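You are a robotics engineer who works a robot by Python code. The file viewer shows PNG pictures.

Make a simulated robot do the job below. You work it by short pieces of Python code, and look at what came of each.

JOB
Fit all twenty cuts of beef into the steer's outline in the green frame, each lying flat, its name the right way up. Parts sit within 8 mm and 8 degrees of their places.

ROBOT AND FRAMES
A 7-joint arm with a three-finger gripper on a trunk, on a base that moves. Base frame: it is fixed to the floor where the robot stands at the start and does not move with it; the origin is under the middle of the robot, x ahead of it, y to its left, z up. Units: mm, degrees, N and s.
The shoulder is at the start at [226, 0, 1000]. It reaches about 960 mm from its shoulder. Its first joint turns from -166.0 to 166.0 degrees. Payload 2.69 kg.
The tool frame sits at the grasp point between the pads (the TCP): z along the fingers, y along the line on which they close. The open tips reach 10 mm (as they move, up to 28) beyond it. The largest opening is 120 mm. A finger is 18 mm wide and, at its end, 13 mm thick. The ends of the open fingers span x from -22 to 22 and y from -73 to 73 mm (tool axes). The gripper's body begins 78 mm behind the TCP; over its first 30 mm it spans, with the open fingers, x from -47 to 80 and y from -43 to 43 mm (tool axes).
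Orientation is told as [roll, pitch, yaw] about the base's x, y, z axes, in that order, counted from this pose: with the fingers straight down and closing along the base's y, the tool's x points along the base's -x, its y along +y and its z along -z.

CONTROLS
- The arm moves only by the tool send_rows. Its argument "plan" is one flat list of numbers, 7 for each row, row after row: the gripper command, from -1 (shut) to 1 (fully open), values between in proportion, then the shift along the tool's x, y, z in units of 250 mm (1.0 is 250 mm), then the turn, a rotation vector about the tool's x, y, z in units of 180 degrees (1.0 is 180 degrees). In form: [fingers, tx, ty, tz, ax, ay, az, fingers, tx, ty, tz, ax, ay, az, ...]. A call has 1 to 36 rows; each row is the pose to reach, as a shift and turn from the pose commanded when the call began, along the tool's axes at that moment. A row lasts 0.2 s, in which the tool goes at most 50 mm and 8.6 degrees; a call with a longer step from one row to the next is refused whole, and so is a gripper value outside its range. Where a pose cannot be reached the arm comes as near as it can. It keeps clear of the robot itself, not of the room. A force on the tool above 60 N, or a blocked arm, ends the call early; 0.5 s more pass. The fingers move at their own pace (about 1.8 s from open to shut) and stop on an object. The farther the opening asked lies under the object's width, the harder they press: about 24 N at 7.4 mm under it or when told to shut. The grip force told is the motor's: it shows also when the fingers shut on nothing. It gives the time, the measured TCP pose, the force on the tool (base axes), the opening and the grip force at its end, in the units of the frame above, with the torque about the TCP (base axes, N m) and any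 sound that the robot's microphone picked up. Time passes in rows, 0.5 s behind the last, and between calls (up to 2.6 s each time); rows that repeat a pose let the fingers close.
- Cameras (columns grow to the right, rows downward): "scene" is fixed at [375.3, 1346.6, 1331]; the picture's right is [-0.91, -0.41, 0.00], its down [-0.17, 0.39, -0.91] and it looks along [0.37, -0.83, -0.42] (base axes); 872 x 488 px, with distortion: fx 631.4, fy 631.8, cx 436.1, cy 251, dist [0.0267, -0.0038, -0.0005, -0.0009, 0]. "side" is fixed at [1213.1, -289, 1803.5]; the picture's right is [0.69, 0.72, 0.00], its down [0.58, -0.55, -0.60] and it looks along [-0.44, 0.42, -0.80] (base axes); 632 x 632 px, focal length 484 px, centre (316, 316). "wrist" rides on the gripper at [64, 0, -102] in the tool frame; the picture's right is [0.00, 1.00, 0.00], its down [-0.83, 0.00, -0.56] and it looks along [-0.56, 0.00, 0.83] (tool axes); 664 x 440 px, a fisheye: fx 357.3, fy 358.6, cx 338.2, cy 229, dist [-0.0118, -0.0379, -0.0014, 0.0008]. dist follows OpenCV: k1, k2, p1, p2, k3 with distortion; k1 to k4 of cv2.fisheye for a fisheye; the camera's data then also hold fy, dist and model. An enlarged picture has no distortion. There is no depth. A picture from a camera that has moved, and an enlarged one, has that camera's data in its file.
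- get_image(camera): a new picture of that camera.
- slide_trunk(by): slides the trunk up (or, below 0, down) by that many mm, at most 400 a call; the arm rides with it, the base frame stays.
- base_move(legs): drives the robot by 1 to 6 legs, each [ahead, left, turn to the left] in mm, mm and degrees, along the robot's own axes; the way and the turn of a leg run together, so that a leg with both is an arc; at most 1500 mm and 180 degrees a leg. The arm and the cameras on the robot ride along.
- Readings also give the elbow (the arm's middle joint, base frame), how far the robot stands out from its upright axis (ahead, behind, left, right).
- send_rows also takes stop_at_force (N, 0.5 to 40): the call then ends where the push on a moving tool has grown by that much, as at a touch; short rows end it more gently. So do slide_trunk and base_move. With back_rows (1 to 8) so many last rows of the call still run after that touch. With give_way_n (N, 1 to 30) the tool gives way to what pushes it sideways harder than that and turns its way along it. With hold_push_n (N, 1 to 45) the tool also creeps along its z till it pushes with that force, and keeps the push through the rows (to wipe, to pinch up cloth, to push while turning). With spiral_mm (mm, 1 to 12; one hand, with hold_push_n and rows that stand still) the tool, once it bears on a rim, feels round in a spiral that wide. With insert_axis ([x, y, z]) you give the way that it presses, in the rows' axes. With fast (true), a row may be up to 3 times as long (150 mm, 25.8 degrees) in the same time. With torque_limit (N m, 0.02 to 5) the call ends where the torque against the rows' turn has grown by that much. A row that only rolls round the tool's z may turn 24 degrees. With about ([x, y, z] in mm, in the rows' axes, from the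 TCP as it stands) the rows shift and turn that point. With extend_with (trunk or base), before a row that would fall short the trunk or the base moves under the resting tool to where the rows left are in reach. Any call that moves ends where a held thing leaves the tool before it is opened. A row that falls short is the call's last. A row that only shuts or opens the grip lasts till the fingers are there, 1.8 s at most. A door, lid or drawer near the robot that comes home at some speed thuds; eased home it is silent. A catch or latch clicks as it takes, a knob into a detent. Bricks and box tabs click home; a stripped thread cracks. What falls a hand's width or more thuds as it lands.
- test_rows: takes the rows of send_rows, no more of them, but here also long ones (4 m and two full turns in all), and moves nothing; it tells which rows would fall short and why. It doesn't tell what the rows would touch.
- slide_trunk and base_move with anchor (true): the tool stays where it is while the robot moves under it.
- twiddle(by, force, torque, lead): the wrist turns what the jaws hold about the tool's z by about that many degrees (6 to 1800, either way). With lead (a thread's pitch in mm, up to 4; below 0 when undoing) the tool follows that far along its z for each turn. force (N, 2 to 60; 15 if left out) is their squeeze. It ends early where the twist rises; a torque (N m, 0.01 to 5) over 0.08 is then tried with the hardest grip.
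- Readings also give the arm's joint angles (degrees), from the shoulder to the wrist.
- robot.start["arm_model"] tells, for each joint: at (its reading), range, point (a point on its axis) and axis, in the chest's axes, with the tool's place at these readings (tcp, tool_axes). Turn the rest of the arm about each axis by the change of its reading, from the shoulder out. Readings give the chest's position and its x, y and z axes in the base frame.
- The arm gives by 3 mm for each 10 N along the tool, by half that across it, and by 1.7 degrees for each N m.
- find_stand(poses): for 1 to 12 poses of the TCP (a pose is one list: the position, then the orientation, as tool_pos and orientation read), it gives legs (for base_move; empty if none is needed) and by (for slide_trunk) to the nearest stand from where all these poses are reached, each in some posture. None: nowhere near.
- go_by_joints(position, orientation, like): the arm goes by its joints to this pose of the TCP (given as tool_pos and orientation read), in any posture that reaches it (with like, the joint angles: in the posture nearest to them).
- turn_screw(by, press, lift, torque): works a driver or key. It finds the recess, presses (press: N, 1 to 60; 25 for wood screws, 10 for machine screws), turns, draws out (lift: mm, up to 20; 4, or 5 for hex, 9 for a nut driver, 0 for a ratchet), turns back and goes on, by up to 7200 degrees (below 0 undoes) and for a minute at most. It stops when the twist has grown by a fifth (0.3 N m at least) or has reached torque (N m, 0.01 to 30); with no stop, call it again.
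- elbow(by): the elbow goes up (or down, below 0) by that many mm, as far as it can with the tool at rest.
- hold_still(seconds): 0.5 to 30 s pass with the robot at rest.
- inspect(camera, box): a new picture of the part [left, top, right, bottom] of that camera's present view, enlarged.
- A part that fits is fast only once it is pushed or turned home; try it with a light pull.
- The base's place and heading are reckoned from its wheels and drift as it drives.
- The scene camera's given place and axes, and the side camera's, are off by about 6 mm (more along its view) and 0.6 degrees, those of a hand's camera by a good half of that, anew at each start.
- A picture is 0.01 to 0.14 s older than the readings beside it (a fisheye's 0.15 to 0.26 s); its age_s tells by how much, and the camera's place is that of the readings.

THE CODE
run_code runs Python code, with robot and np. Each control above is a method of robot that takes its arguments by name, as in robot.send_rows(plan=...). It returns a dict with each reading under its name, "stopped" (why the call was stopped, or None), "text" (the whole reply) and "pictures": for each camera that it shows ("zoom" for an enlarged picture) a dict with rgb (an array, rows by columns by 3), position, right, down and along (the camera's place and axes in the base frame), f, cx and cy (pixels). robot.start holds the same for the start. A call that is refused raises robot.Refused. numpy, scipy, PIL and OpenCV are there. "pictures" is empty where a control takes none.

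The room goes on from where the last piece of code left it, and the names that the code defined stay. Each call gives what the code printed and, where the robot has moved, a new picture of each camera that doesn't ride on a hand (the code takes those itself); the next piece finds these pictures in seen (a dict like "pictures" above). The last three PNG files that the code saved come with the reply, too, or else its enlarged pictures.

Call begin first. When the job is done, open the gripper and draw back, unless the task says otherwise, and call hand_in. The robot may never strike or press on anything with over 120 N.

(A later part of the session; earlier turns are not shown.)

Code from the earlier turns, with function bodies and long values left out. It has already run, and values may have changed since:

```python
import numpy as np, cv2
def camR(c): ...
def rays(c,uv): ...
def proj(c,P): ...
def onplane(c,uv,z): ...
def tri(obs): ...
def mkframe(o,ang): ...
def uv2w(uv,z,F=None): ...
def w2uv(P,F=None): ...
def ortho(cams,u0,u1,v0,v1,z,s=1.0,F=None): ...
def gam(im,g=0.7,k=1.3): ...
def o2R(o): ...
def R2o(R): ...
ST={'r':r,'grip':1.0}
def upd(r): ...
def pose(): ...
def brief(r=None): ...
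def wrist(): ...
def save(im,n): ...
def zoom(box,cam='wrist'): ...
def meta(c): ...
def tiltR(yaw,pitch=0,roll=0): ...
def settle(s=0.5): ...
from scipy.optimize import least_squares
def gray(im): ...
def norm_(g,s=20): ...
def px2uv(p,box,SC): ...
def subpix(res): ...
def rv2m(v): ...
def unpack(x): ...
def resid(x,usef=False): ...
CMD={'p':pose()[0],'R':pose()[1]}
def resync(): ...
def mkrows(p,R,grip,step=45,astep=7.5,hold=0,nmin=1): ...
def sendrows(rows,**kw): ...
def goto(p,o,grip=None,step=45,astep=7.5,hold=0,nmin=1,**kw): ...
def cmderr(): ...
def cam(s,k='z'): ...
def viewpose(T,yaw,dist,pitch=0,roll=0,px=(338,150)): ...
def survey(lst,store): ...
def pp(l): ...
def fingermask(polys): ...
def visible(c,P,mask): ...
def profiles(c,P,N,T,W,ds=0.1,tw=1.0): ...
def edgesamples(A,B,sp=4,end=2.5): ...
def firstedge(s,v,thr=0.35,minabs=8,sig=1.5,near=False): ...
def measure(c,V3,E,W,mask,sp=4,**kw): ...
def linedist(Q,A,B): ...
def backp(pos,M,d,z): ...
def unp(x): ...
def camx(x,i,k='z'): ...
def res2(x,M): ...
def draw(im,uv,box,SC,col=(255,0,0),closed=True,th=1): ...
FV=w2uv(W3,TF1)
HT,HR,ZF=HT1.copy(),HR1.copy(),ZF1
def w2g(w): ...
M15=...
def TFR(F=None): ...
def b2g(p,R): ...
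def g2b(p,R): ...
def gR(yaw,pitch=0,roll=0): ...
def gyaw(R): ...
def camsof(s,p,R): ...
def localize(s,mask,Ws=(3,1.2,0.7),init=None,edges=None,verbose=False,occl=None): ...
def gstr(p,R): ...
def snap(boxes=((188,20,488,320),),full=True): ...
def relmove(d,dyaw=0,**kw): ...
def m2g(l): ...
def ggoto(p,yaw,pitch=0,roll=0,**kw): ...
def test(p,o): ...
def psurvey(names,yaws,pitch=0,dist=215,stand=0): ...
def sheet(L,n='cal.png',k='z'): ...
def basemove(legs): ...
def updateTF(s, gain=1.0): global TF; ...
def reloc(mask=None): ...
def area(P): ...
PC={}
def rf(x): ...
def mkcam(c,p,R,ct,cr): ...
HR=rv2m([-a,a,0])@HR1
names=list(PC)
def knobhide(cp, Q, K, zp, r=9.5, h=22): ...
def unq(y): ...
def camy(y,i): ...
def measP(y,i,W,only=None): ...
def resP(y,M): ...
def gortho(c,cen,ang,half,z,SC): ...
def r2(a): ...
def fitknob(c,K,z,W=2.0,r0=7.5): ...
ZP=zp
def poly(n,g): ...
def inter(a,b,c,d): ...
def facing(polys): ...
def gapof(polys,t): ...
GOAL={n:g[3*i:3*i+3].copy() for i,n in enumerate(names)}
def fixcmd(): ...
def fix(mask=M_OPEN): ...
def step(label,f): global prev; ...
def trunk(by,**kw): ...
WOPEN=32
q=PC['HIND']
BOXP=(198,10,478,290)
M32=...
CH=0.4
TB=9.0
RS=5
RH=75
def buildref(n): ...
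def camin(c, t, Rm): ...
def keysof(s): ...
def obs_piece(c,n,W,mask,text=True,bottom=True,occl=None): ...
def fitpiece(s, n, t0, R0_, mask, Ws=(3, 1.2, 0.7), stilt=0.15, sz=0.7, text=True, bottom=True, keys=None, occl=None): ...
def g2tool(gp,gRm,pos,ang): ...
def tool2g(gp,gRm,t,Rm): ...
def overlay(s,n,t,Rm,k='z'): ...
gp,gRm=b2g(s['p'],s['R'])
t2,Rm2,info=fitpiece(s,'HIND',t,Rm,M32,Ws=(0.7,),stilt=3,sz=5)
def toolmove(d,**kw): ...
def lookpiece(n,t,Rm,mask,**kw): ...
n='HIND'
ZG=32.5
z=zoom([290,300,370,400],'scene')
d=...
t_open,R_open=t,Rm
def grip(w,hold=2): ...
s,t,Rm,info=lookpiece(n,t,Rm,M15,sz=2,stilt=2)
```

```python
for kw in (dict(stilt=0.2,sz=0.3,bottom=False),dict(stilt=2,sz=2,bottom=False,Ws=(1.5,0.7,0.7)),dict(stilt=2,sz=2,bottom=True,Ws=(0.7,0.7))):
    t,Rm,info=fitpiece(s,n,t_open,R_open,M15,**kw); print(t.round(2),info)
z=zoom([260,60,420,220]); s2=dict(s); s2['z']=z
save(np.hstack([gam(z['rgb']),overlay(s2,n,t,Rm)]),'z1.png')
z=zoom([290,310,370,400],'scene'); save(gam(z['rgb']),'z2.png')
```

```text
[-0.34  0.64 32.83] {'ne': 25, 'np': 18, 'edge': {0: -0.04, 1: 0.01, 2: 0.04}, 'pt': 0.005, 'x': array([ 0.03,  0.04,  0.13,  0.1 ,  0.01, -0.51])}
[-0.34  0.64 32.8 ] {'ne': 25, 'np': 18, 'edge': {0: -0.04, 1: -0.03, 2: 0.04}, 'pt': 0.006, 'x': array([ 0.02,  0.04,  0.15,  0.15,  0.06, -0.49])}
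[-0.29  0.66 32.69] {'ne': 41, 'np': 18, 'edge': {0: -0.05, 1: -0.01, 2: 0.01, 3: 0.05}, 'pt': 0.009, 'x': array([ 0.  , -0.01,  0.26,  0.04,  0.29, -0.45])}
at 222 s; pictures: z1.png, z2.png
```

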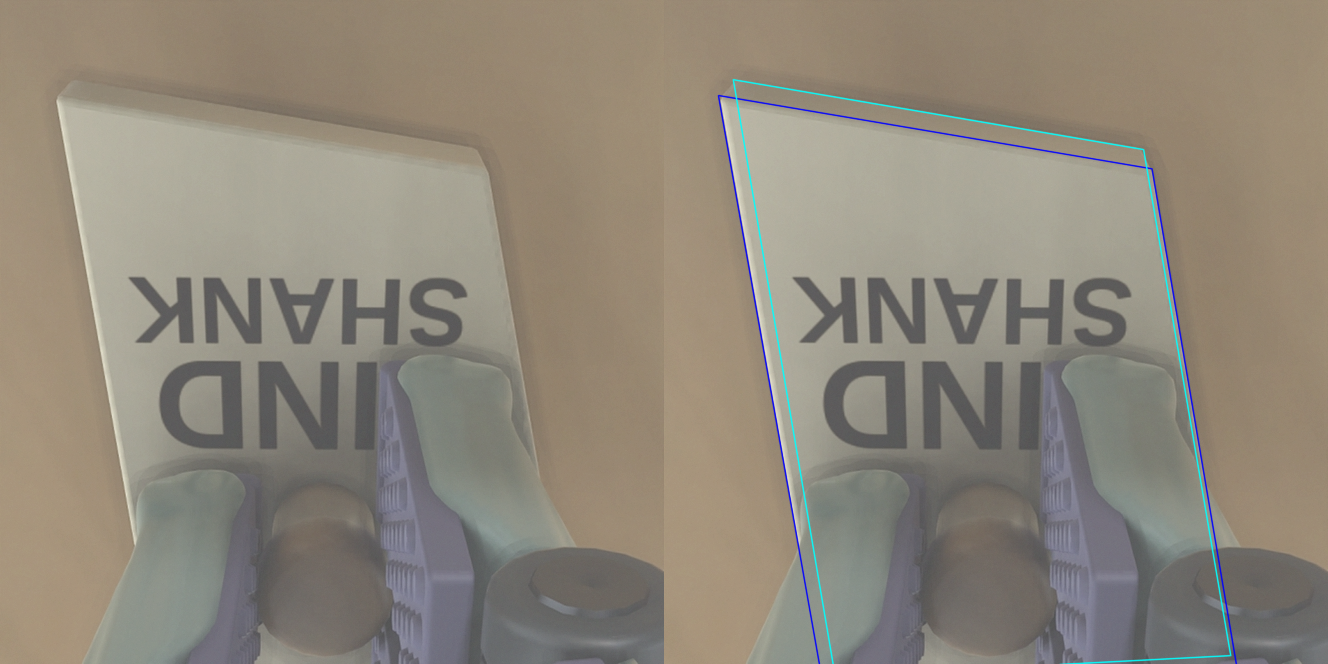

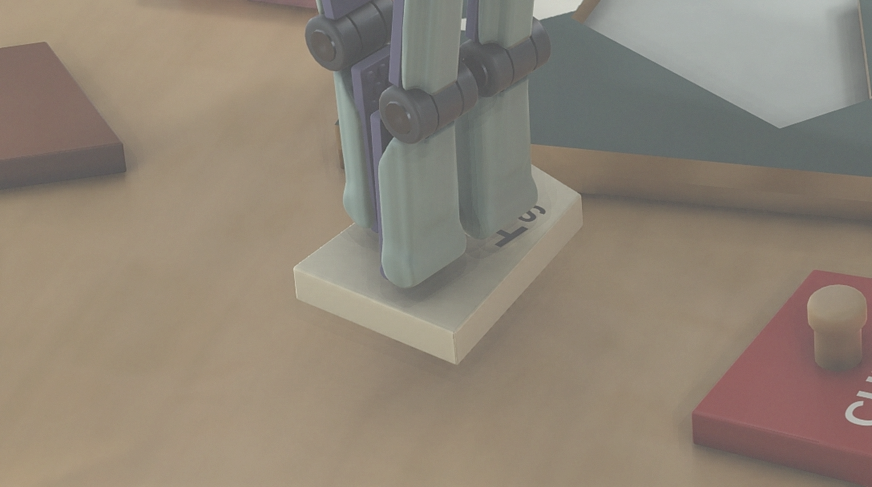

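```python
def segdist(P,A,B):
    D=B-A; t=np.clip(((P[:,None]-A[None])*D[None]).sum(2)/(D*D).sum(1)[None],0,1); return np.linalg.norm(P[:,None]-A[None]-t[...,None]*D[None],axis=2)
def inpoly(P,Q):
    A,B=Q,np.roll(Q,-1,0); y=P[:,1:2]; x=P[:,0:1]
    c=((A[None,:,1]>y)!=(B[None,:,1]>y))&(x<(B[:,0]-A[:,0])[None]*(y-A[None,:,1])/((B[:,1]-A[:,1])[None]+1e-12)+A[None,:,0]); return c.sum(1)%2==1
def sdist(P,Q):  # >0 outside polygon Q
    return segdist(P,Q,np.roll(Q,-1,0)).min(1)*np.where(inpoly(P,Q),-1,1)
FOUT=FV[:27].copy(); FOUT[11]=[447.55,107.9]; FOUT[12]=[440.0,107.45]; FOUT[19]=[160.5,133.2]; FOUT[20]=[153.9,134.2]
def densify(P,sp=4):
    return np.vstack([P[i]+np.linspace(0,1,int(np.linalg.norm(P[(i+1)%len(P)]-P[i])/sp)+1,endpoint=False)[:,None]*(P[(i+1)%len(P)]-P[i]) for i in range(len(P))])
PLACED={}
def clear(n,g,placed=None,detail=False):
    placed=PLACED if placed is None else placed
    P=poly(n,g); D=densify(P); H=FV[27:31] if n=='TAIL' else FOUT
    out={'F':min((-sdist(D,H)).min(),sdist(H,P).min())}
    for m,gm in placed.items():
        if m!=n and np.hypot(*(gm[:2]-np.array(g[:2])))<160:
            Q=poly(m,gm); d=min(sdist(D,Q).min(),sdist(Q,P).min())
            if d<25: out[m]=d
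    return {k:round(float(v),2) for k,v in out.items()} if detail else min(out.values())
from scipy.optimize import minimize
def planinsert(n,want=2.5,maxoff=16,goal=None):
    g0=GOAL[n] if goal is None else goal; best=None
    def cost(x): return -min(clear(n,g0+x),want)+0.03*np.hypot(x[0],x[1])+0.1*abs(x[2])+max(0,np.hypot(x[0],x[1])-maxoff)
    for a in range(0,360,60):
        x0=np.r_[r2(a)@[1.5,0],0]; r=minimize(cost,x0,method='Nelder-Mead',options=dict(xatol=0.03,fatol=0.003,initial_simplex=x0+np.vstack([np.zeros(3),np.diag([1,1,0.3])]),maxfev=250))
        if best is None or r.fun<best.fun: best=r
    return g0+best.x
BOXL=((20,0,340,320),(330,0,650,320))
ZPL=2.2
def mkoccl(held):
    def occl(c,Q):
        hid=np.zeros(len(Q),bool); cp=c['position']
        if not len(Q): return hid
        if held:
            n,t,Rm=held; R=camR(c).T@HR; p=cp-R@HT; pos,Rp=p+R@t,R@Rm; cl=Rp.T@(cp-pos); Ql=(Q-pos)@Rp
            for z in (0,-5,-10):
                f=(z-cl[2])/(Ql[:,2]-cl[2]); hid|=sdist((cl+f[:,None]*(Ql-cl))[:,:2],PC[n]['L'])<3
        for m,gm in PLACED.items():
            if held and m==held[0]: continue
            P=poly(m,gm); hid|=sdist(Q[:,:2],P)<3; f=3.0/cp[2]; hid|=sdist(Q[:,:2]+f*(cp[:2]-Q[:,:2]),P)<3
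        if PLACED: hid|=knobhide(cp,Q,np.array([g[:2] for g in PLACED.values()]),ZPL)
        return hid
    return occl
HELD={}
def look(mask=None,Ws=(3,1.2,0.7),refit=True):
    mask=(M15 if HELD else M32) if mask is None else mask
    s=snap((BOXP,)+BOXL,False); held=None
    if HELD:
        if refit:
            t,Rm,info=fitpiece(s,HELD['n'],HELD['t'],HELD['R'],M15,stilt=1.0,sz=1.0,bottom=False,keys=['z'],Ws=(2,0.8,0.7))
            s['pinfo']=info
            if info['np']>=5: HELD['t'],HELD['R']=t,Rm
            else: print('poor piece fit',info)
        held=(HELD['n'],HELD['t'],HELD['R'])
    localize(s,mask,Ws=Ws,occl=mkoccl(held))
    if HELD: s['pos'],s['ang'],s['tilt']=tool2g(s['gp'],s['gR'],HELD['t'],HELD['R'])
    return s
def pstr(s): return f"piece {s['pos'].round(2)} a{s['ang']:.2f} tilt{s['tilt'].round(2)} inhand{HELD['t'].round(2)} loc n{s['info']['n']} inl{s['info']['inl']} sd{s['info']['sd'][:3].max()} pf{s['pinfo']['np']},{s['pinfo']['pt']} F{ST['r']['ft_force']}"
def piecemove(cur,ang,tgt,tang,tilt=None,gain=1.0,**kw):
    # move the held piece from its present pose (cur,ang) to (tgt,tang), all in frame coordinates
    A=TFR(); dR=rv2m([0,0,gain*((tang-ang+180)%360-180)])
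    if tilt is not None: dR=rv2m(A.T@np.array([tilt[1],-tilt[0],0]))@dR
    R=dR@CMD['R']; p=CMD['p']+A.T@((np.array(tgt,float)-cur)*[gain,gain,1])+(CMD['R']-R)@HELD['t']
    return goto(p,R,**kw)
def carry(n,g,h):
    # open-loop move to hold the piece at pose g, top at height h, by way of the safe height
    gp,gRm=b2g(CMD['p'],CMD['R']); y0=gyaw(gRm); pos,ang,_=tool2g(gp,gRm,HELD['t'],HELD['R']); y1=HELD['yaw']+((g[2]-ang-(HELD['yaw']-y0)+180)%360-180)
    ggoto([gp[0],gp[1],100],y0,step=30); R=gR(y1); p=np.r_[g[:2],h]-R@HELD['t']
    if abs(y1-y0)>150: ggoto([(gp[0]+p[0])/2,(gp[1]+p[1])/2,100],(y0+y1)/2)
    ggoto([p[0],p[1],100],y1); ggoto(p,y1,step=20,hold=3)
t,Rm,info=fitpiece(s,n,t_open,R_open,M15,stilt=1,sz=1,bottom=False)
HELD.update(n=n,t=t,R=Rm,yaw=0)
gi=planinsert(n); print(gi.round(2),clear(n,gi,detail=True),clear(n,GOAL[n],detail=True))
carry(n,gi,30); s=look(Ws=(6,3,1.2,0.7)); print(pstr(s),s['info'],brief())
save(np.hstack([gam(s[k]['rgb']) for k in ('z1','z','z2')]),'o.png')
```

```text
[ 4.7801e+02  1.0027e+02 -8.0000e-02] {'F': 1.87} {'F': 0.32}
piece [476.09  99.69  28.76] a-0.12 tilt[0.01 0.1 ] inhand[-0.38  0.66 32.97] loc n653 inl0.99 sd0.028 pf18,0.006 F[-0.5, -0.6, 0.0] {'n': 653, 'inl': 0.99, 'med': 0.037, 'sd': array([0.024, 0.028, 0.023, 0.021, 0.009, 0.008]), 'x': array([0.65, 0.82, 0.14, 0.05, 0.09, 0.06])} t=227.6 pos=[757.1, 146.2, 875.3] o=[-0.2, -0.2, 14.2] F=[-0.5, -0.6, 0.0] w=13.6 gf=7.0 q=[109.7, 99.4, -80.6, 102.8, 101.3, -96.7, -6.2] elb=[393.8, 131.8, 1063.9] stop=None
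at 228 s; pictures: scene, side, o.png
```

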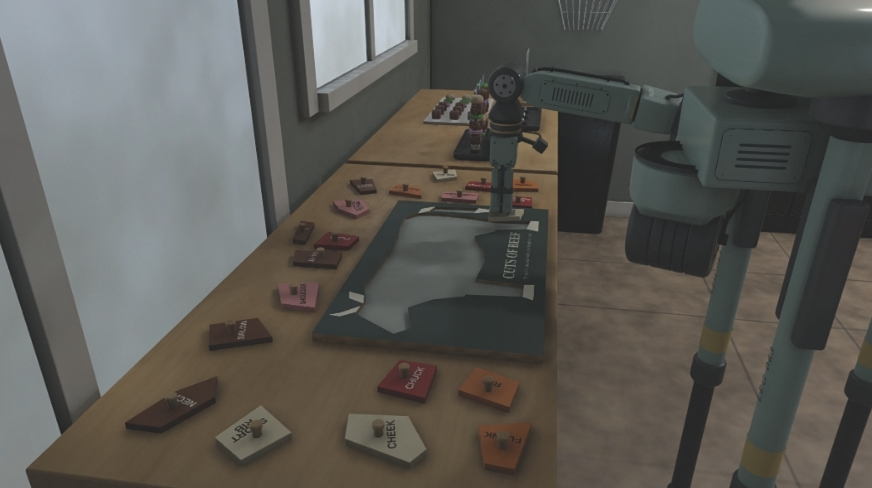

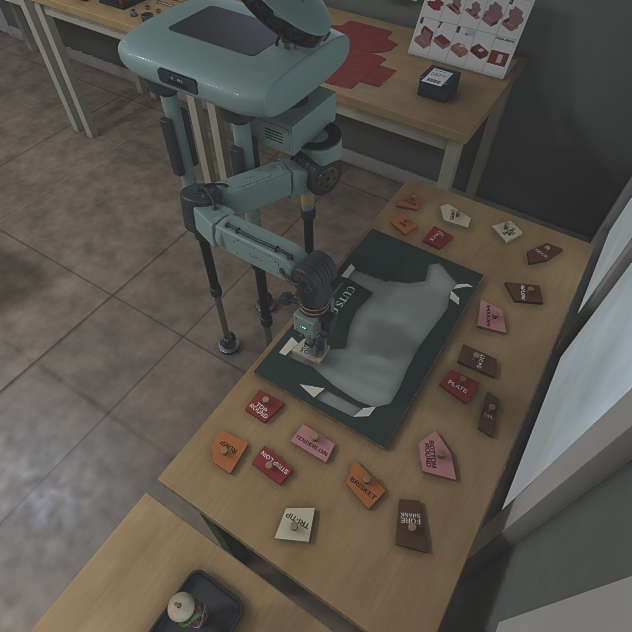

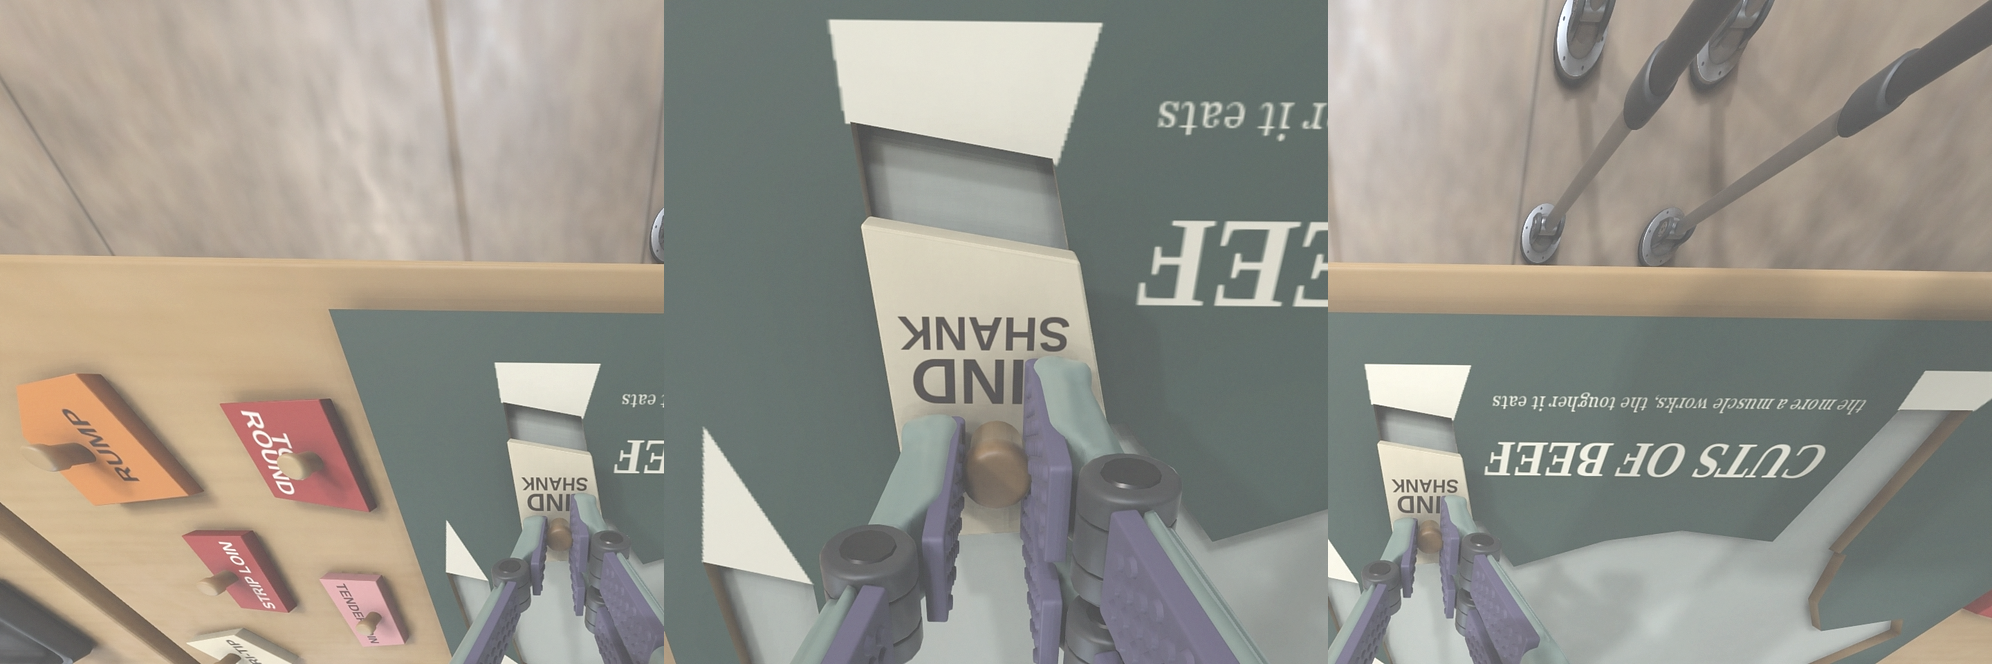

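```python
def align(s,g,h,tol=0.5,atol=0.4,tries=6,ztol=1.3,gain=0.8,verbose=True,**kw):
    for it in range(tries):
        e=np.array(g[:2])-s['pos'][:2]; ea=g[2]-s['ang']
        if np.linalg.norm(e)<tol and abs(ea)<atol and abs(h-s['pos'][2])<ztol: break
        big=np.linalg.norm(e)>3
        piecemove(s['pos'],s['ang'],[g[0],g[1],h if abs(h-s['pos'][2])>0.6*ztol else s['pos'][2]],g[2] if abs(ea)>0.6*atol else s['ang'],gain=1.0 if big else gain,step=kw.get('step',8),hold=3)
        s=look()
        if verbose: print('  ',pstr(s))
    return s
s=align(s,gi,13)
r=toolmove([0,0,s['pos'][2]-4.5],step=2,hold=2,stop_at_force=4); s=look(); print(pstr(s),clear(n,[*s['pos'][:2],s['ang']],detail=True))
save(np.hstack([gam(s[k]['rgb']) for k in ('z',)]),'o.png')
```

```text
piece [478.14 100.09  13.38] a-0.11 tilt[ 0.07 -0.04] inhand[-0.38  0.66 32.92] loc n600 inl1.0 sd0.023 pf18,0.006 F[-0.3, -0.2, -0.7]
piece [478.34 100.68   4.42] a-0.11 tilt[ 0.03 -0.08] inhand[-0.4   0.66 32.95] loc n531 inl1.0 sd0.022 pf18,0.008 F[0.5, 0.6, -0.1] {'F': 1.54}
at 231 s; pictures: scene, side, o.png
```

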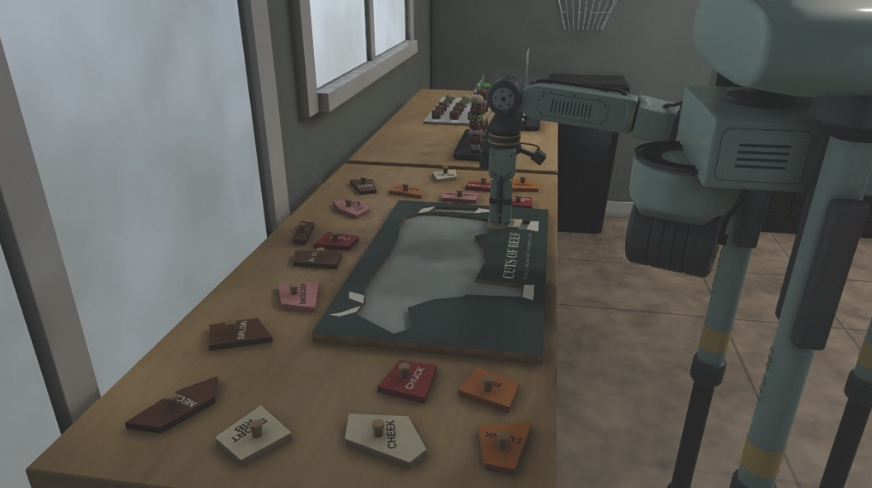

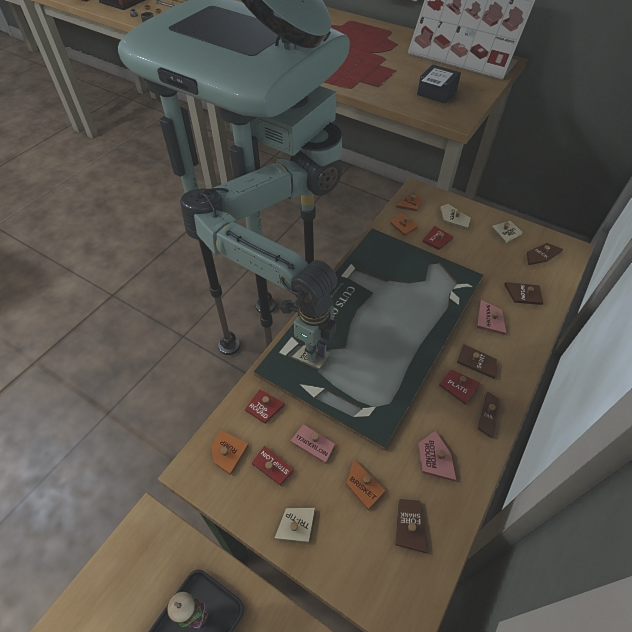

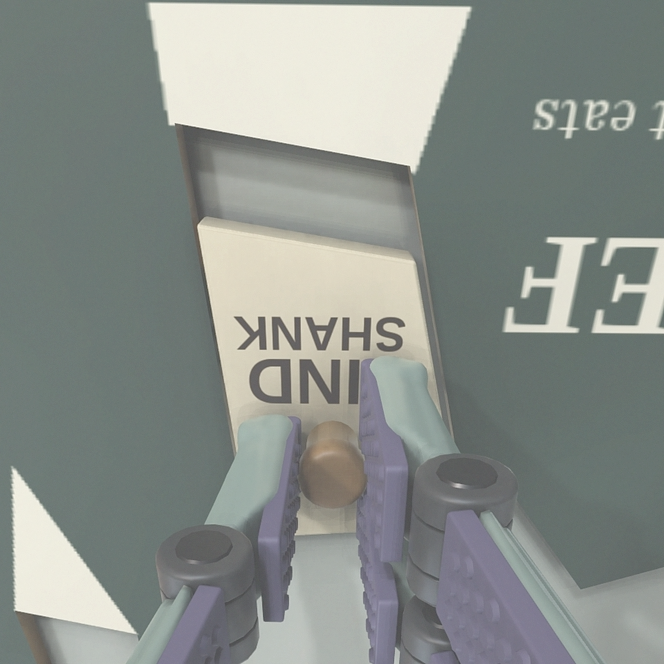

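```python
g_=GOAL[n]
piecemove(s['pos'],s['ang'],[g_[0],g_[1],s['pos'][2]-0.5],g_[2],step=3,hold=3,stop_at_force=5); s=look(); print(pstr(s),clear(n,[*s['pos'][:2],s['ang']],detail=True))
r=toolmove([0,0,5],step=0.7,hold=2,stop_at_force=2.5); s=look(); print(pstr(s),clear(n,[*s['pos'][:2],s['ang']],detail=True)); print(r['text'])
save(np.hstack([gam(s[k]['rgb']) for k in ('z',)]),'o.png')
```

```text
piece [481.4   84.39   4.53] a-0.09 tilt[ 0.24 -0.26] inhand[-0.43  0.72 32.99] loc n484 inl1.0 sd0.027 pf18,0.009 F[-0.5, 1.3, 0.6] {'F': -0.11}
STOPPED stopped in row 6: the force on the tool changed by as much as was asked; the commanded pose now lies on the row's line, as far along as the tool got
piece [480.49  84.28   3.01] a-0.05 tilt[ 0.26 -0.34] inhand[-0.44  0.71 32.95] loc n465 inl1.0 sd0.027 pf18,0.007 F[1.4, 0.3, -0.4] {'F': 0.02}
t: 235.2
tool_pos: [743.0, 139.3, 850.1]
orientation: [-0.2, -0.2, 14.2]
ft_force: [1.4, 0.3, -0.4]
wrist_torque: [0.02, -0.04, 0.05]
width: 13.6
gripper_force: 7.5
joint angles: [112.3, 96.7, -82.6, 105.1, 98.4, -95.1, -7.1]
elbow: [380.0, 128.0, 1047.8]
joints allow a turn about the tool's z of: [180.0, -160.0]
trunk travel left (down, up): [-578.0, 36.0]
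robot x, y, heading: [183.8, 430.2, 13.4]
stands out: [523.0, 306.0, 306.0, 461.0]
chest position: [305.1, 464.0, 1000.8]
chest axes: [[0.9726, 0.2324, -0.0001], [-0.2324, 0.9726, 0.0], [0.0001, 0.0, 1.0]]
stopped in row 6: the force on the tool changed by as much as was asked; the commanded pose now lies on the row's line, as far along as the tool got
at 235 s; pictures: scene, side, o.png
```

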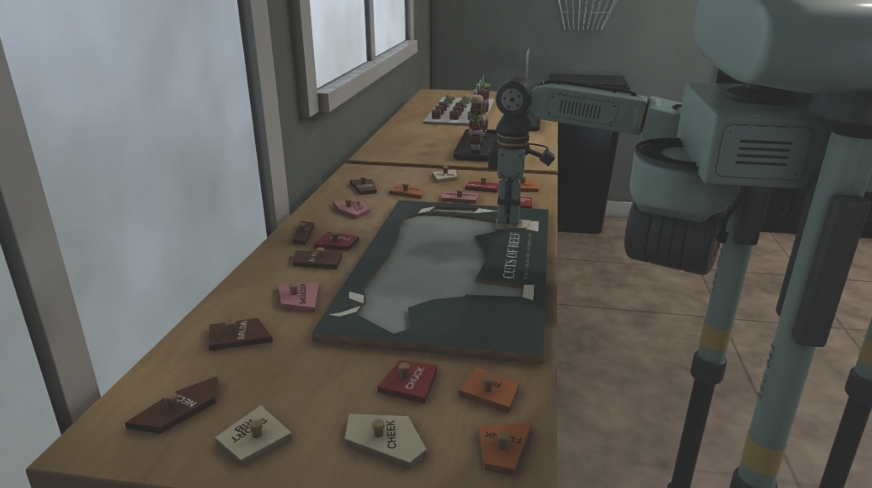

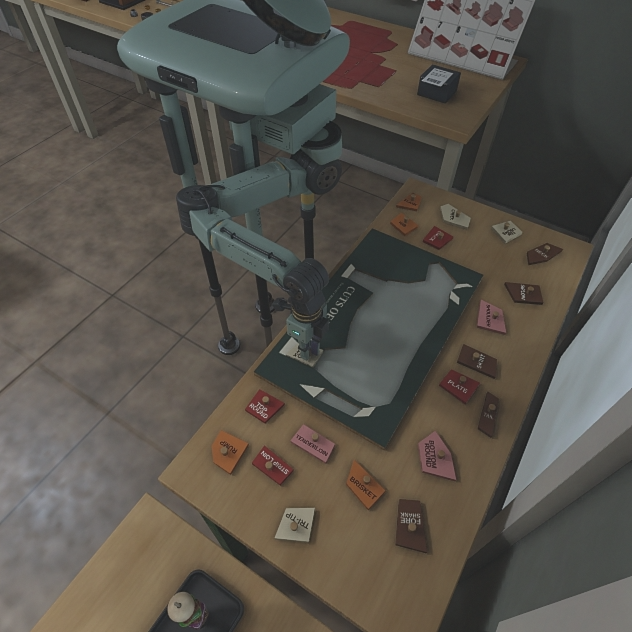

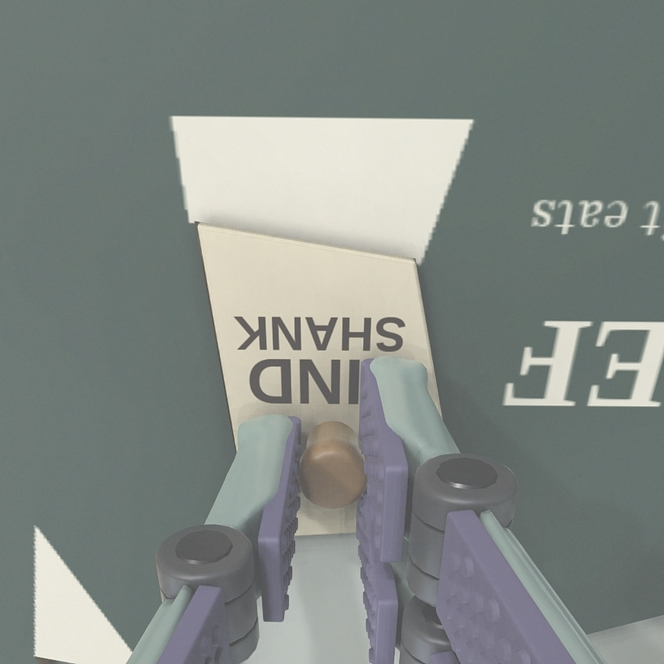

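```python
def occl_for(n,g):
    def occl(Q):  # Q in piece coordinates
        return np.zeros(len(Q),bool)
    return occl
def measure_placed(s,n,g=None,mask=M32,keys=None,free=False):
    g=PLACED[n] if g is None else g
    t0,R0_=g2tool(s['gp'],s['gR'],[g[0],g[1],ZPL],g[2])
    t,Rm,info=fitpiece(s,n,t0,R0_,mask,Ws=(3,1.0,0.6),stilt=2 if free else 0.1,sz=2 if free else 0.1,bottom=False,keys=keys)
    pos,ang,tilt=tool2g(s['gp'],s['gR'],t,Rm); return pos,ang,tilt,info
def release(n,s):
    g=np.r_[s['pos'][:2],s['ang']]
    grip(20,hold=1); HELD.clear(); PLACED[n]=g
    ST['grip']=w2g(WOPEN); toolmove([0,0,-45],step=12,hold=3)
    s=look(); pos,ang,tilt,info=measure_placed(s,n,keys=['z'],free=True)
    PLACED[n]=np.r_[pos[:2],ang]
    print(n,'lies at',pos.round(2),round(ang,2),'tilt',tilt.round(2),'off goal',(PLACED[n]-GOAL[n]).round(2),info,clear(n,PLACED[n],detail=True))
    return s
s=release(n,s); save(gam(s['z']['rgb']),'o.png')
```

```text
HIND lies at [480.76  84.29   2.45] -0.07 tilt [0.2  0.34] off goal [ 0.06 -0.28 -0.12] {'ne': 52, 'np': 35, 'edge': {0: -0.05, 1: -0.02, 2: -0.03}, 'pt': 0.011, 'x': array([ 0.27,  0.02,  0.25, -0.34,  0.2 , -0.02])} {'F': 0.08}
at 238 s; pictures: scene, side, o.png
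```

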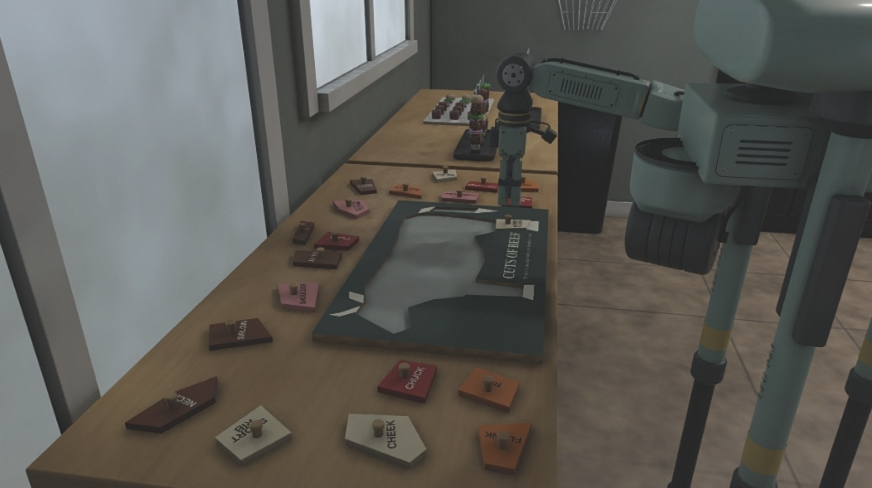

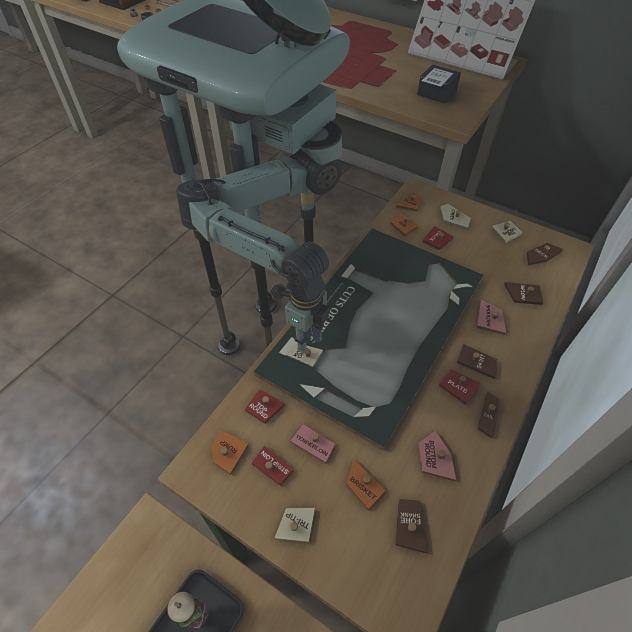

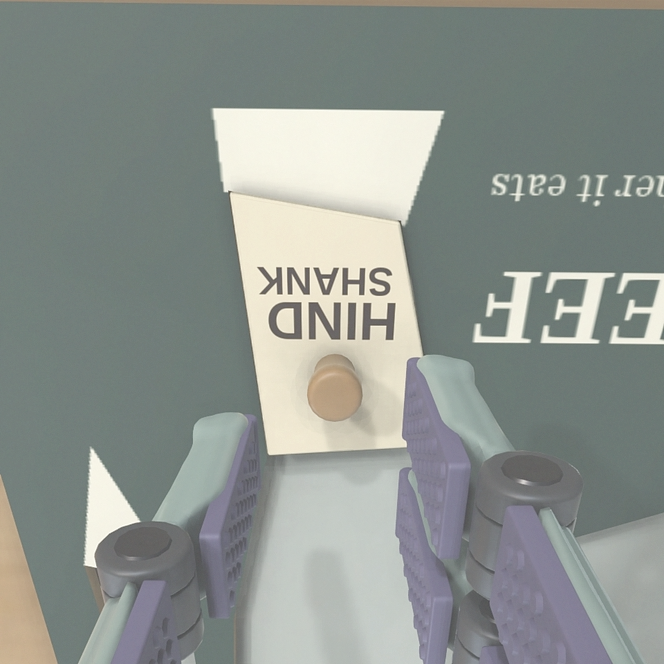

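```python
ZPL=2.5
def sendrows(rows,**kw):
    r=upd(robot.send_rows(plan=[float(x) for row in rows for x in row],**kw))
    l=np.array(rows[-1]); p0=CMD['p'].copy(); D=CMD['R']@(l[1:4]*250); CMD['p']=p0+D; CMD['R']=CMD['R']@rv2m(l[4:7]*180)
    if r['stopped'] or 'short' in r['text']:
        if 'as much as was asked' in (r['stopped'] or '') and np.linalg.norm(l[4:7])*180<1.5:
            print('   touch:',r['stopped'][:18],r['ft_force']); f=np.clip((pose()[0]-p0)@D/(D@D+1e-9),0,1); CMD['p']=p0+f*D
        else: print('STOPPED',r['stopped'],r['text']); resync(); raise RuntimeError('stopped')
    return r
def gnow():
    gp,gRm=b2g(CMD['p'],CMD['R']); return gp,gyaw(gRm)
def unwrapyaw(y): return (y+135)%360-135
def transit(xy,yaw,h=100,grip=None):
    gp,y0=gnow(); y0=unwrapyaw(y0)
    if gp[2]<h-3: ggoto([gp[0],gp[1],h],y0,step=30,grip=grip)
    if abs(yaw-y0)>150: ggoto([(gp[0]+xy[0])/2,(gp[1]+xy[1])/2,h],(y0+yaw)/2,grip=grip)
    ggoto([xy[0],xy[1],h],yaw,grip=grip)
def carry(n,g,h):
    gp,gRm=b2g(CMD['p'],CMD['R']); y0=unwrapyaw(gyaw(gRm)); pos,ang,_=tool2g(gp,gRm,HELD['t'],HELD['R']); y1=HELD['yaw']+((g[2]-ang-(HELD['yaw']-y0)+180)%360-180)
    p=np.r_[g[:2],h]-gR(y1)@HELD['t']; transit(p,y1); ggoto(p,y1,step=20,hold=3)
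def pick(n,yaw=None,at=None,z=None):
    q=PC[n]; K,ang=(q['knob'],q['ang']) if at is None else (at[:2],at[2]); z=ZP if z is None else z
    yaw=ang if yaw is None else yaw
    transit(K,yaw,grip=w2g(WOPEN)); ggoto([*K,z+62],yaw,step=20,hold=3)
    s=snap((BOXP,),False); gp,gRm=b2g(s['p'],s['R'])
    t,Rm,info=fitpiece(s,n,*g2tool(gp,gRm,[*K,z],ang),M32,Ws=(6,3,1.2,0.7),bottom=False); print(n,'seen',t.round(2),info)
    assert info['np']>=6 and info['pt']<0.05 and np.hypot(*t[:2])<10, 'poor fit'
    d=t-[0,0.5,ZG]; toolmove(d,step=12,hold=3,stop_at_force=6)
    s,t,Rm,info=lookpiece(n,t-d,Rm,M32,sz=2,stilt=0.3,bottom=False)
    for it in range(5):
        if abs(t[0])<0.8 and abs(t[1]-0.5)<0.9 and abs(t[2]-ZG)<1.5: break
        d=(t-[0,0.5,ZG])*[0.7,0.7,0.7*(abs(t[2]-ZG)>1)]; toolmove(d,hold=3)
        s,t,Rm,info=lookpiece(n,t-d,Rm,M32,sz=2,stilt=0.3,bottom=False)
    assert np.hypot(t[0],t[1])<2.5
    grip(10); w=ST['r']['width']; toolmove([0,0,-25],step=10,hold=2)
    s,t1,Rm1,info=lookpiece(n,t,Rm,M15,sz=1,stilt=1,bottom=False)
    print('  before',t.round(2),'held',t1.round(2),info,'w',w,ST['r']['width'],'gf',ST['r']['gripper_force'])
    assert 12<w<15.5 and abs(t1[2]-t[2])<2.5 and info['np']>=4, 'grasp doubtful'
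    HELD.update(n=n,t=t1,R=Rm1,yaw=unwrapyaw(yaw-ang)); save(overlay(s,n,t1,Rm1),'held.png')
n='CHEEK'
gi=planinsert(n); print(gi.round(2),GOAL[n].round(2),clear(n,gi,detail=True),clear(n,GOAL[n],detail=True))
pick(n); carry(n,gi,30); s=look(Ws=(6,3,1.2,0.7)); print(pstr(s),brief())
save(np.hstack([gam(s[k]['rgb']) for k in ('z1','z','z2')]),'o.png')
```

```text
[ 7.1330e+01  2.5826e+02 -1.7000e-01] [ 7.1340e+01  2.5823e+02 -2.0000e-01] {'F': 0.54} {'F': 0.5}
CHEEK seen [-2.12  2.28 64.43] {'ne': 53, 'np': 26, 'edge': {0: -0.03, 1: 0.01, 2: -0.08, 3: 0.12}, 'pt': 0.007, 'x': array([-0.82, -0.43, -1.27, -0.19, -0.06, -0.32])}
  before [ 0.41  0.51 32.11] held [ 0.58  0.54 32.25] {'ne': 52, 'np': 11, 'edge': {0: -0.03, 1: 0.03, 2: -0.05, 3: 0.1}, 'pt': 0.019, 'x': array([-0.03, -0.17, -0.14,  0.14, -0.2 ,  0.7 ])} w 14.1 14.1 gf 8.7
piece [ 74.77 256.18  31.08] a-0.18 tilt[-0.13  0.29] inhand[ 0.58  0.54 32.11] loc n424 inl1.0 sd0.062 pf11,0.013 F[0.3, 0.0, -0.6] t=254.6 pos=[813.7, 574.6, 878.6] o=[0.1, 0.1, 13.4] F=[0.3, 0.0, -0.6] w=14.1 gf=8.2 q=[61.4, 99.6, -78.1, 117.2, 104.1, -96.0, 57.7] elb=[667.1, 247.5, 1068.2] stop=None
at 255 s; pictures: scene, side, held.png, o.png
```

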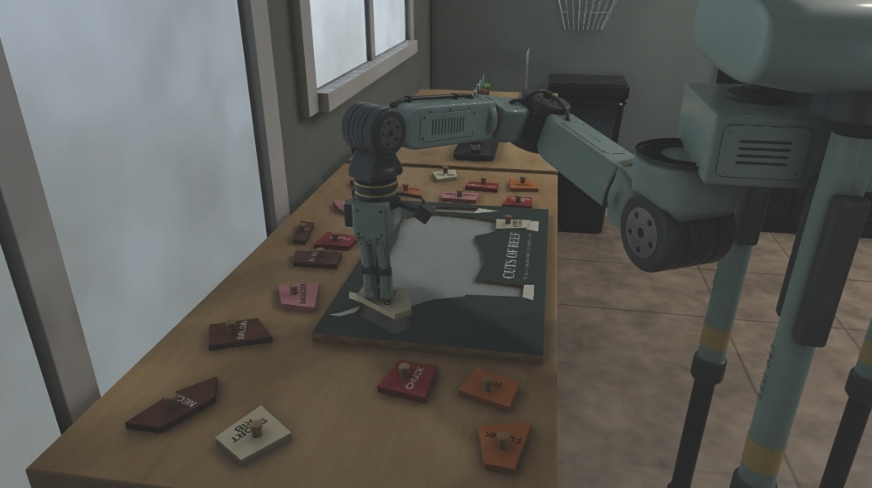

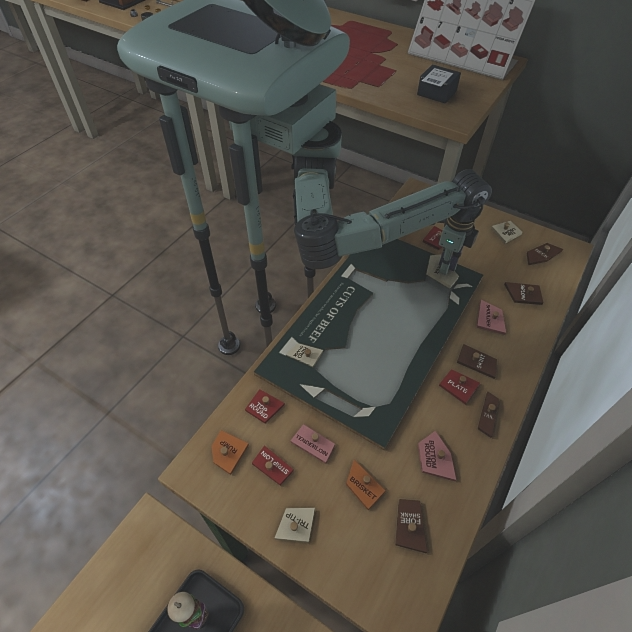

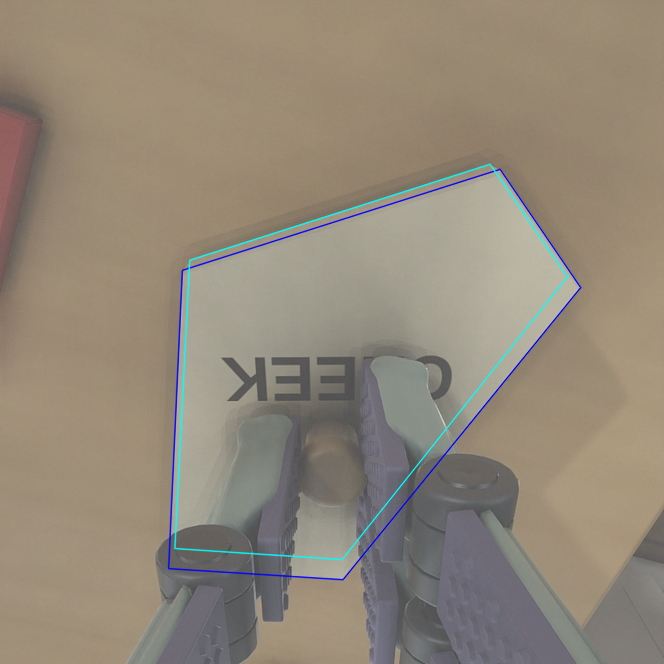

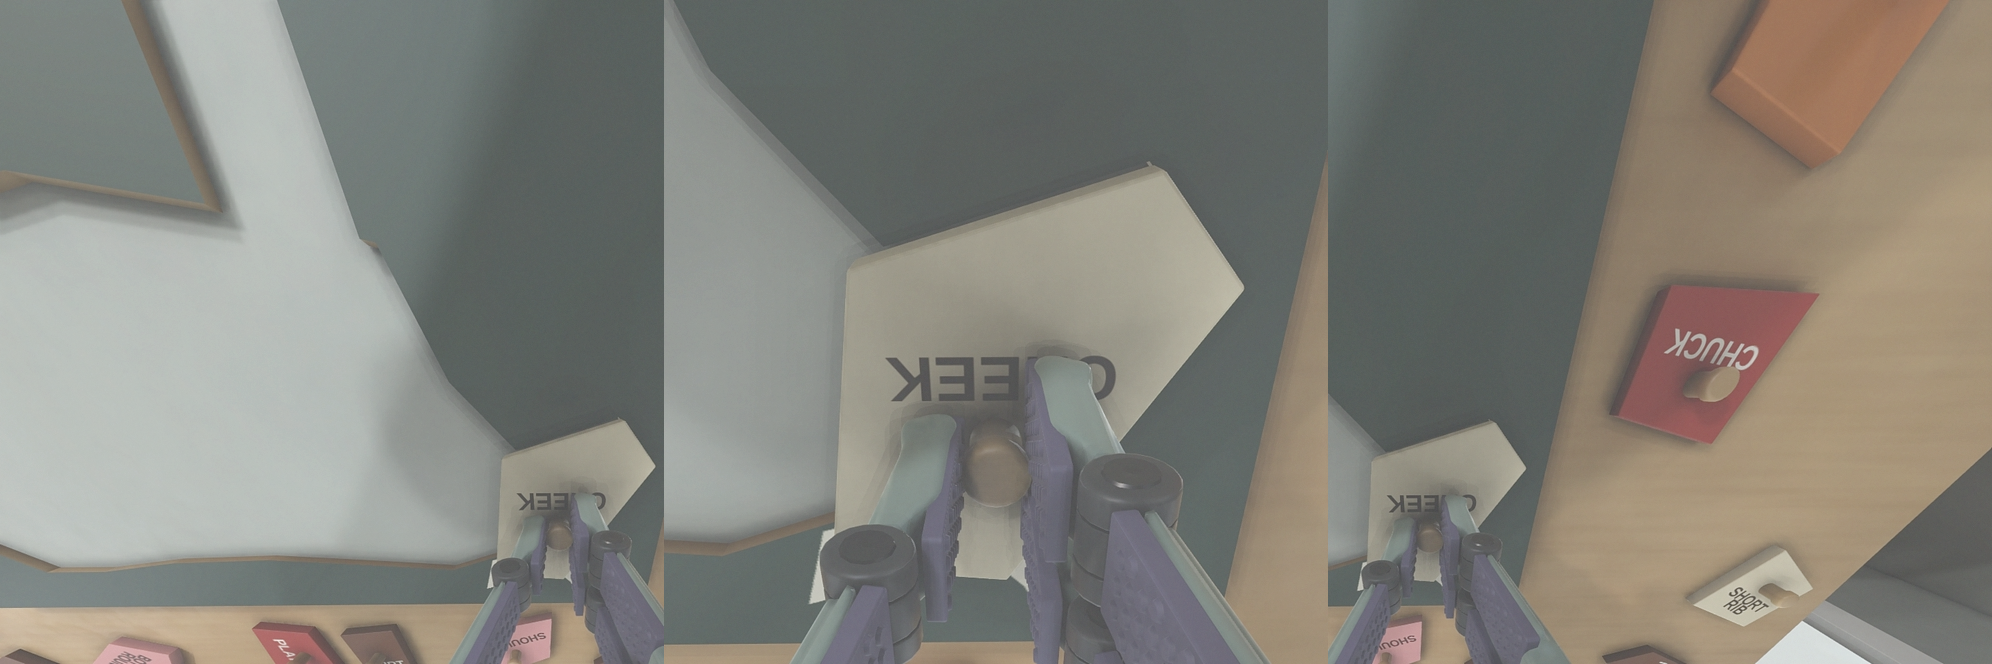

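```python
def gof(s): return np.r_[s['pos'][:2],s['ang']]
def hover(n,s,gi,h,need,tries=10):
    for it in range(tries):
        c=clear(n,gof(s))
        if c>=need and abs(s['pos'][2]-h)<1.4: return s,True
        e=gi[:2]-s['pos'][:2]; ea=gi[2]-s['ang']; far=np.linalg.norm(e)>2
        piecemove(s['pos'],s['ang'],[gi[0],gi[1],h if abs(h-s['pos'][2])>0.8 else s['pos'][2]],gi[2] if abs(ea)>0.25 else s['ang'],gain=1.0 if far else 0.85,step=8,hold=3,**({} if s['pos'][2]>h+3 else dict()))
        s=look(); print('  hover',s['pos'].round(2),round(s['ang'],2),'clear',round(clear(n,gof(s)),2))
    return s,False
s,ok=hover(n,s,gi,12,0.25); print(ok,pstr(s))
if ok:
    r=toolmove([0,0,s['pos'][2]-4],step=1.5,hold=2,stop_at_force=3); s=look(); print(pstr(s),clear(n,gof(s),detail=True))
save(gam(s['z']['rgb']),'o.png')
```

```text
hover [ 70.1  260.13  12.92] -0.13 clear -1.5
  hover [ 71.65 257.72  11.57] -0.11 clear -0.05
  hover [ 71.66 257.81  11.56] -0.13 clear 0.03
  hover [ 71.47 258.83  11.39] -0.13 clear -0.06
  hover [ 71.48 258.82  11.42] -0.13 clear -0.05
  hover [ 71.48 258.82  11.41] -0.13 clear -0.05
  hover [ 70.66 257.65  11.29] -0.12 clear -0.36
  hover [ 71.67 257.89  11.11] -0.14 clear 0.09
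  hover [ 71.42 258.92  12.02] -0.12 clear -0.15
  hover [ 70.6  257.73  11.85] -0.11 clear -0.35
False piece [ 70.6  257.73  11.85] a-0.11 tilt[-0.05  0.12] inhand[ 0.53  0.56 32.09] loc n392 inl0.99 sd0.047 pf11,0.013 F[-0.3, -0.5, -0.2]
at 265 s; pictures: scene, side, o.png
```

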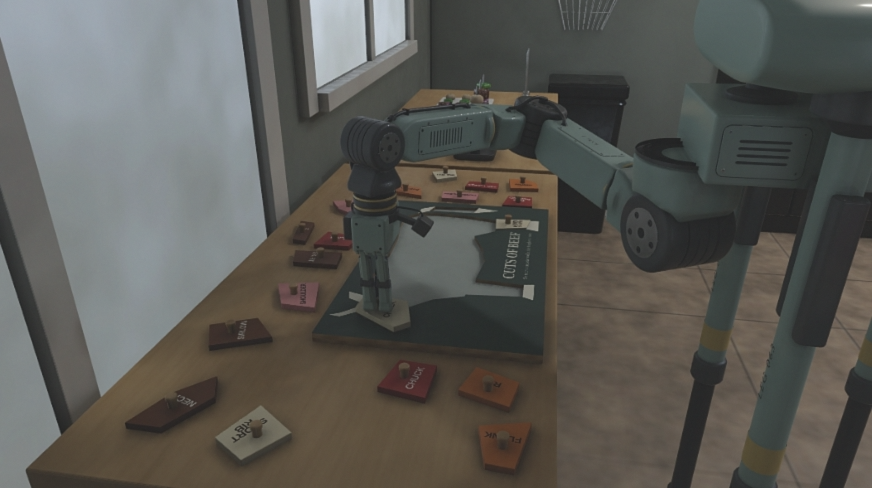

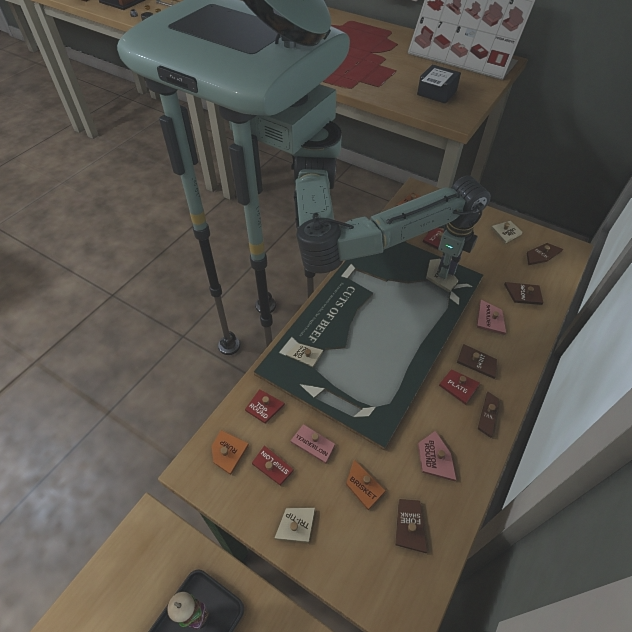

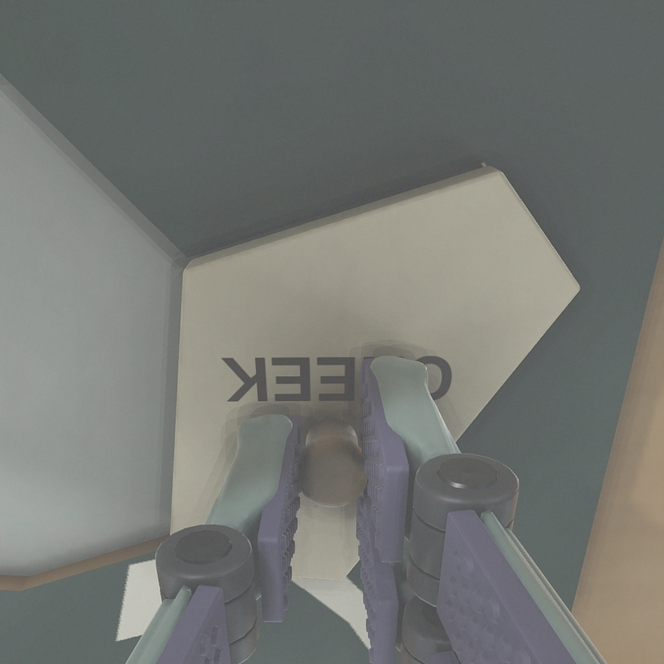

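```python
s,ok=hover(n,s,gi+[0.2,-0.2,0],12,0.0); print(ok,pstr(s))
if ok:
    r=toolmove([0,0,s['pos'][2]-4],step=1.0,hold=2,stop_at_force=3); s=look(); print(pstr(s),clear(n,gof(s),detail=True))
save(gam(s['z']['rgb']),'o.png')
```

```text
hover [ 71.59 257.95  11.68] -0.12 clear 0.18
True piece [ 71.59 257.95  11.68] a-0.12 tilt[-0.05  0.11] inhand[ 0.53  0.56 32.09] loc n388 inl0.99 sd0.045 pf11,0.011 F[-0.2, 0.1, -0.1]
piece [ 72.13 257.96   4.67] a0.05 tilt[-0.04 -0.22] inhand[ 0.38  0.59 32.1 ] loc n377 inl0.99 sd0.045 pf10,0.01 F[-0.2, -0.6, -0.4] {'F': 0.03}
at 268 s; pictures: scene, side, o.png
```

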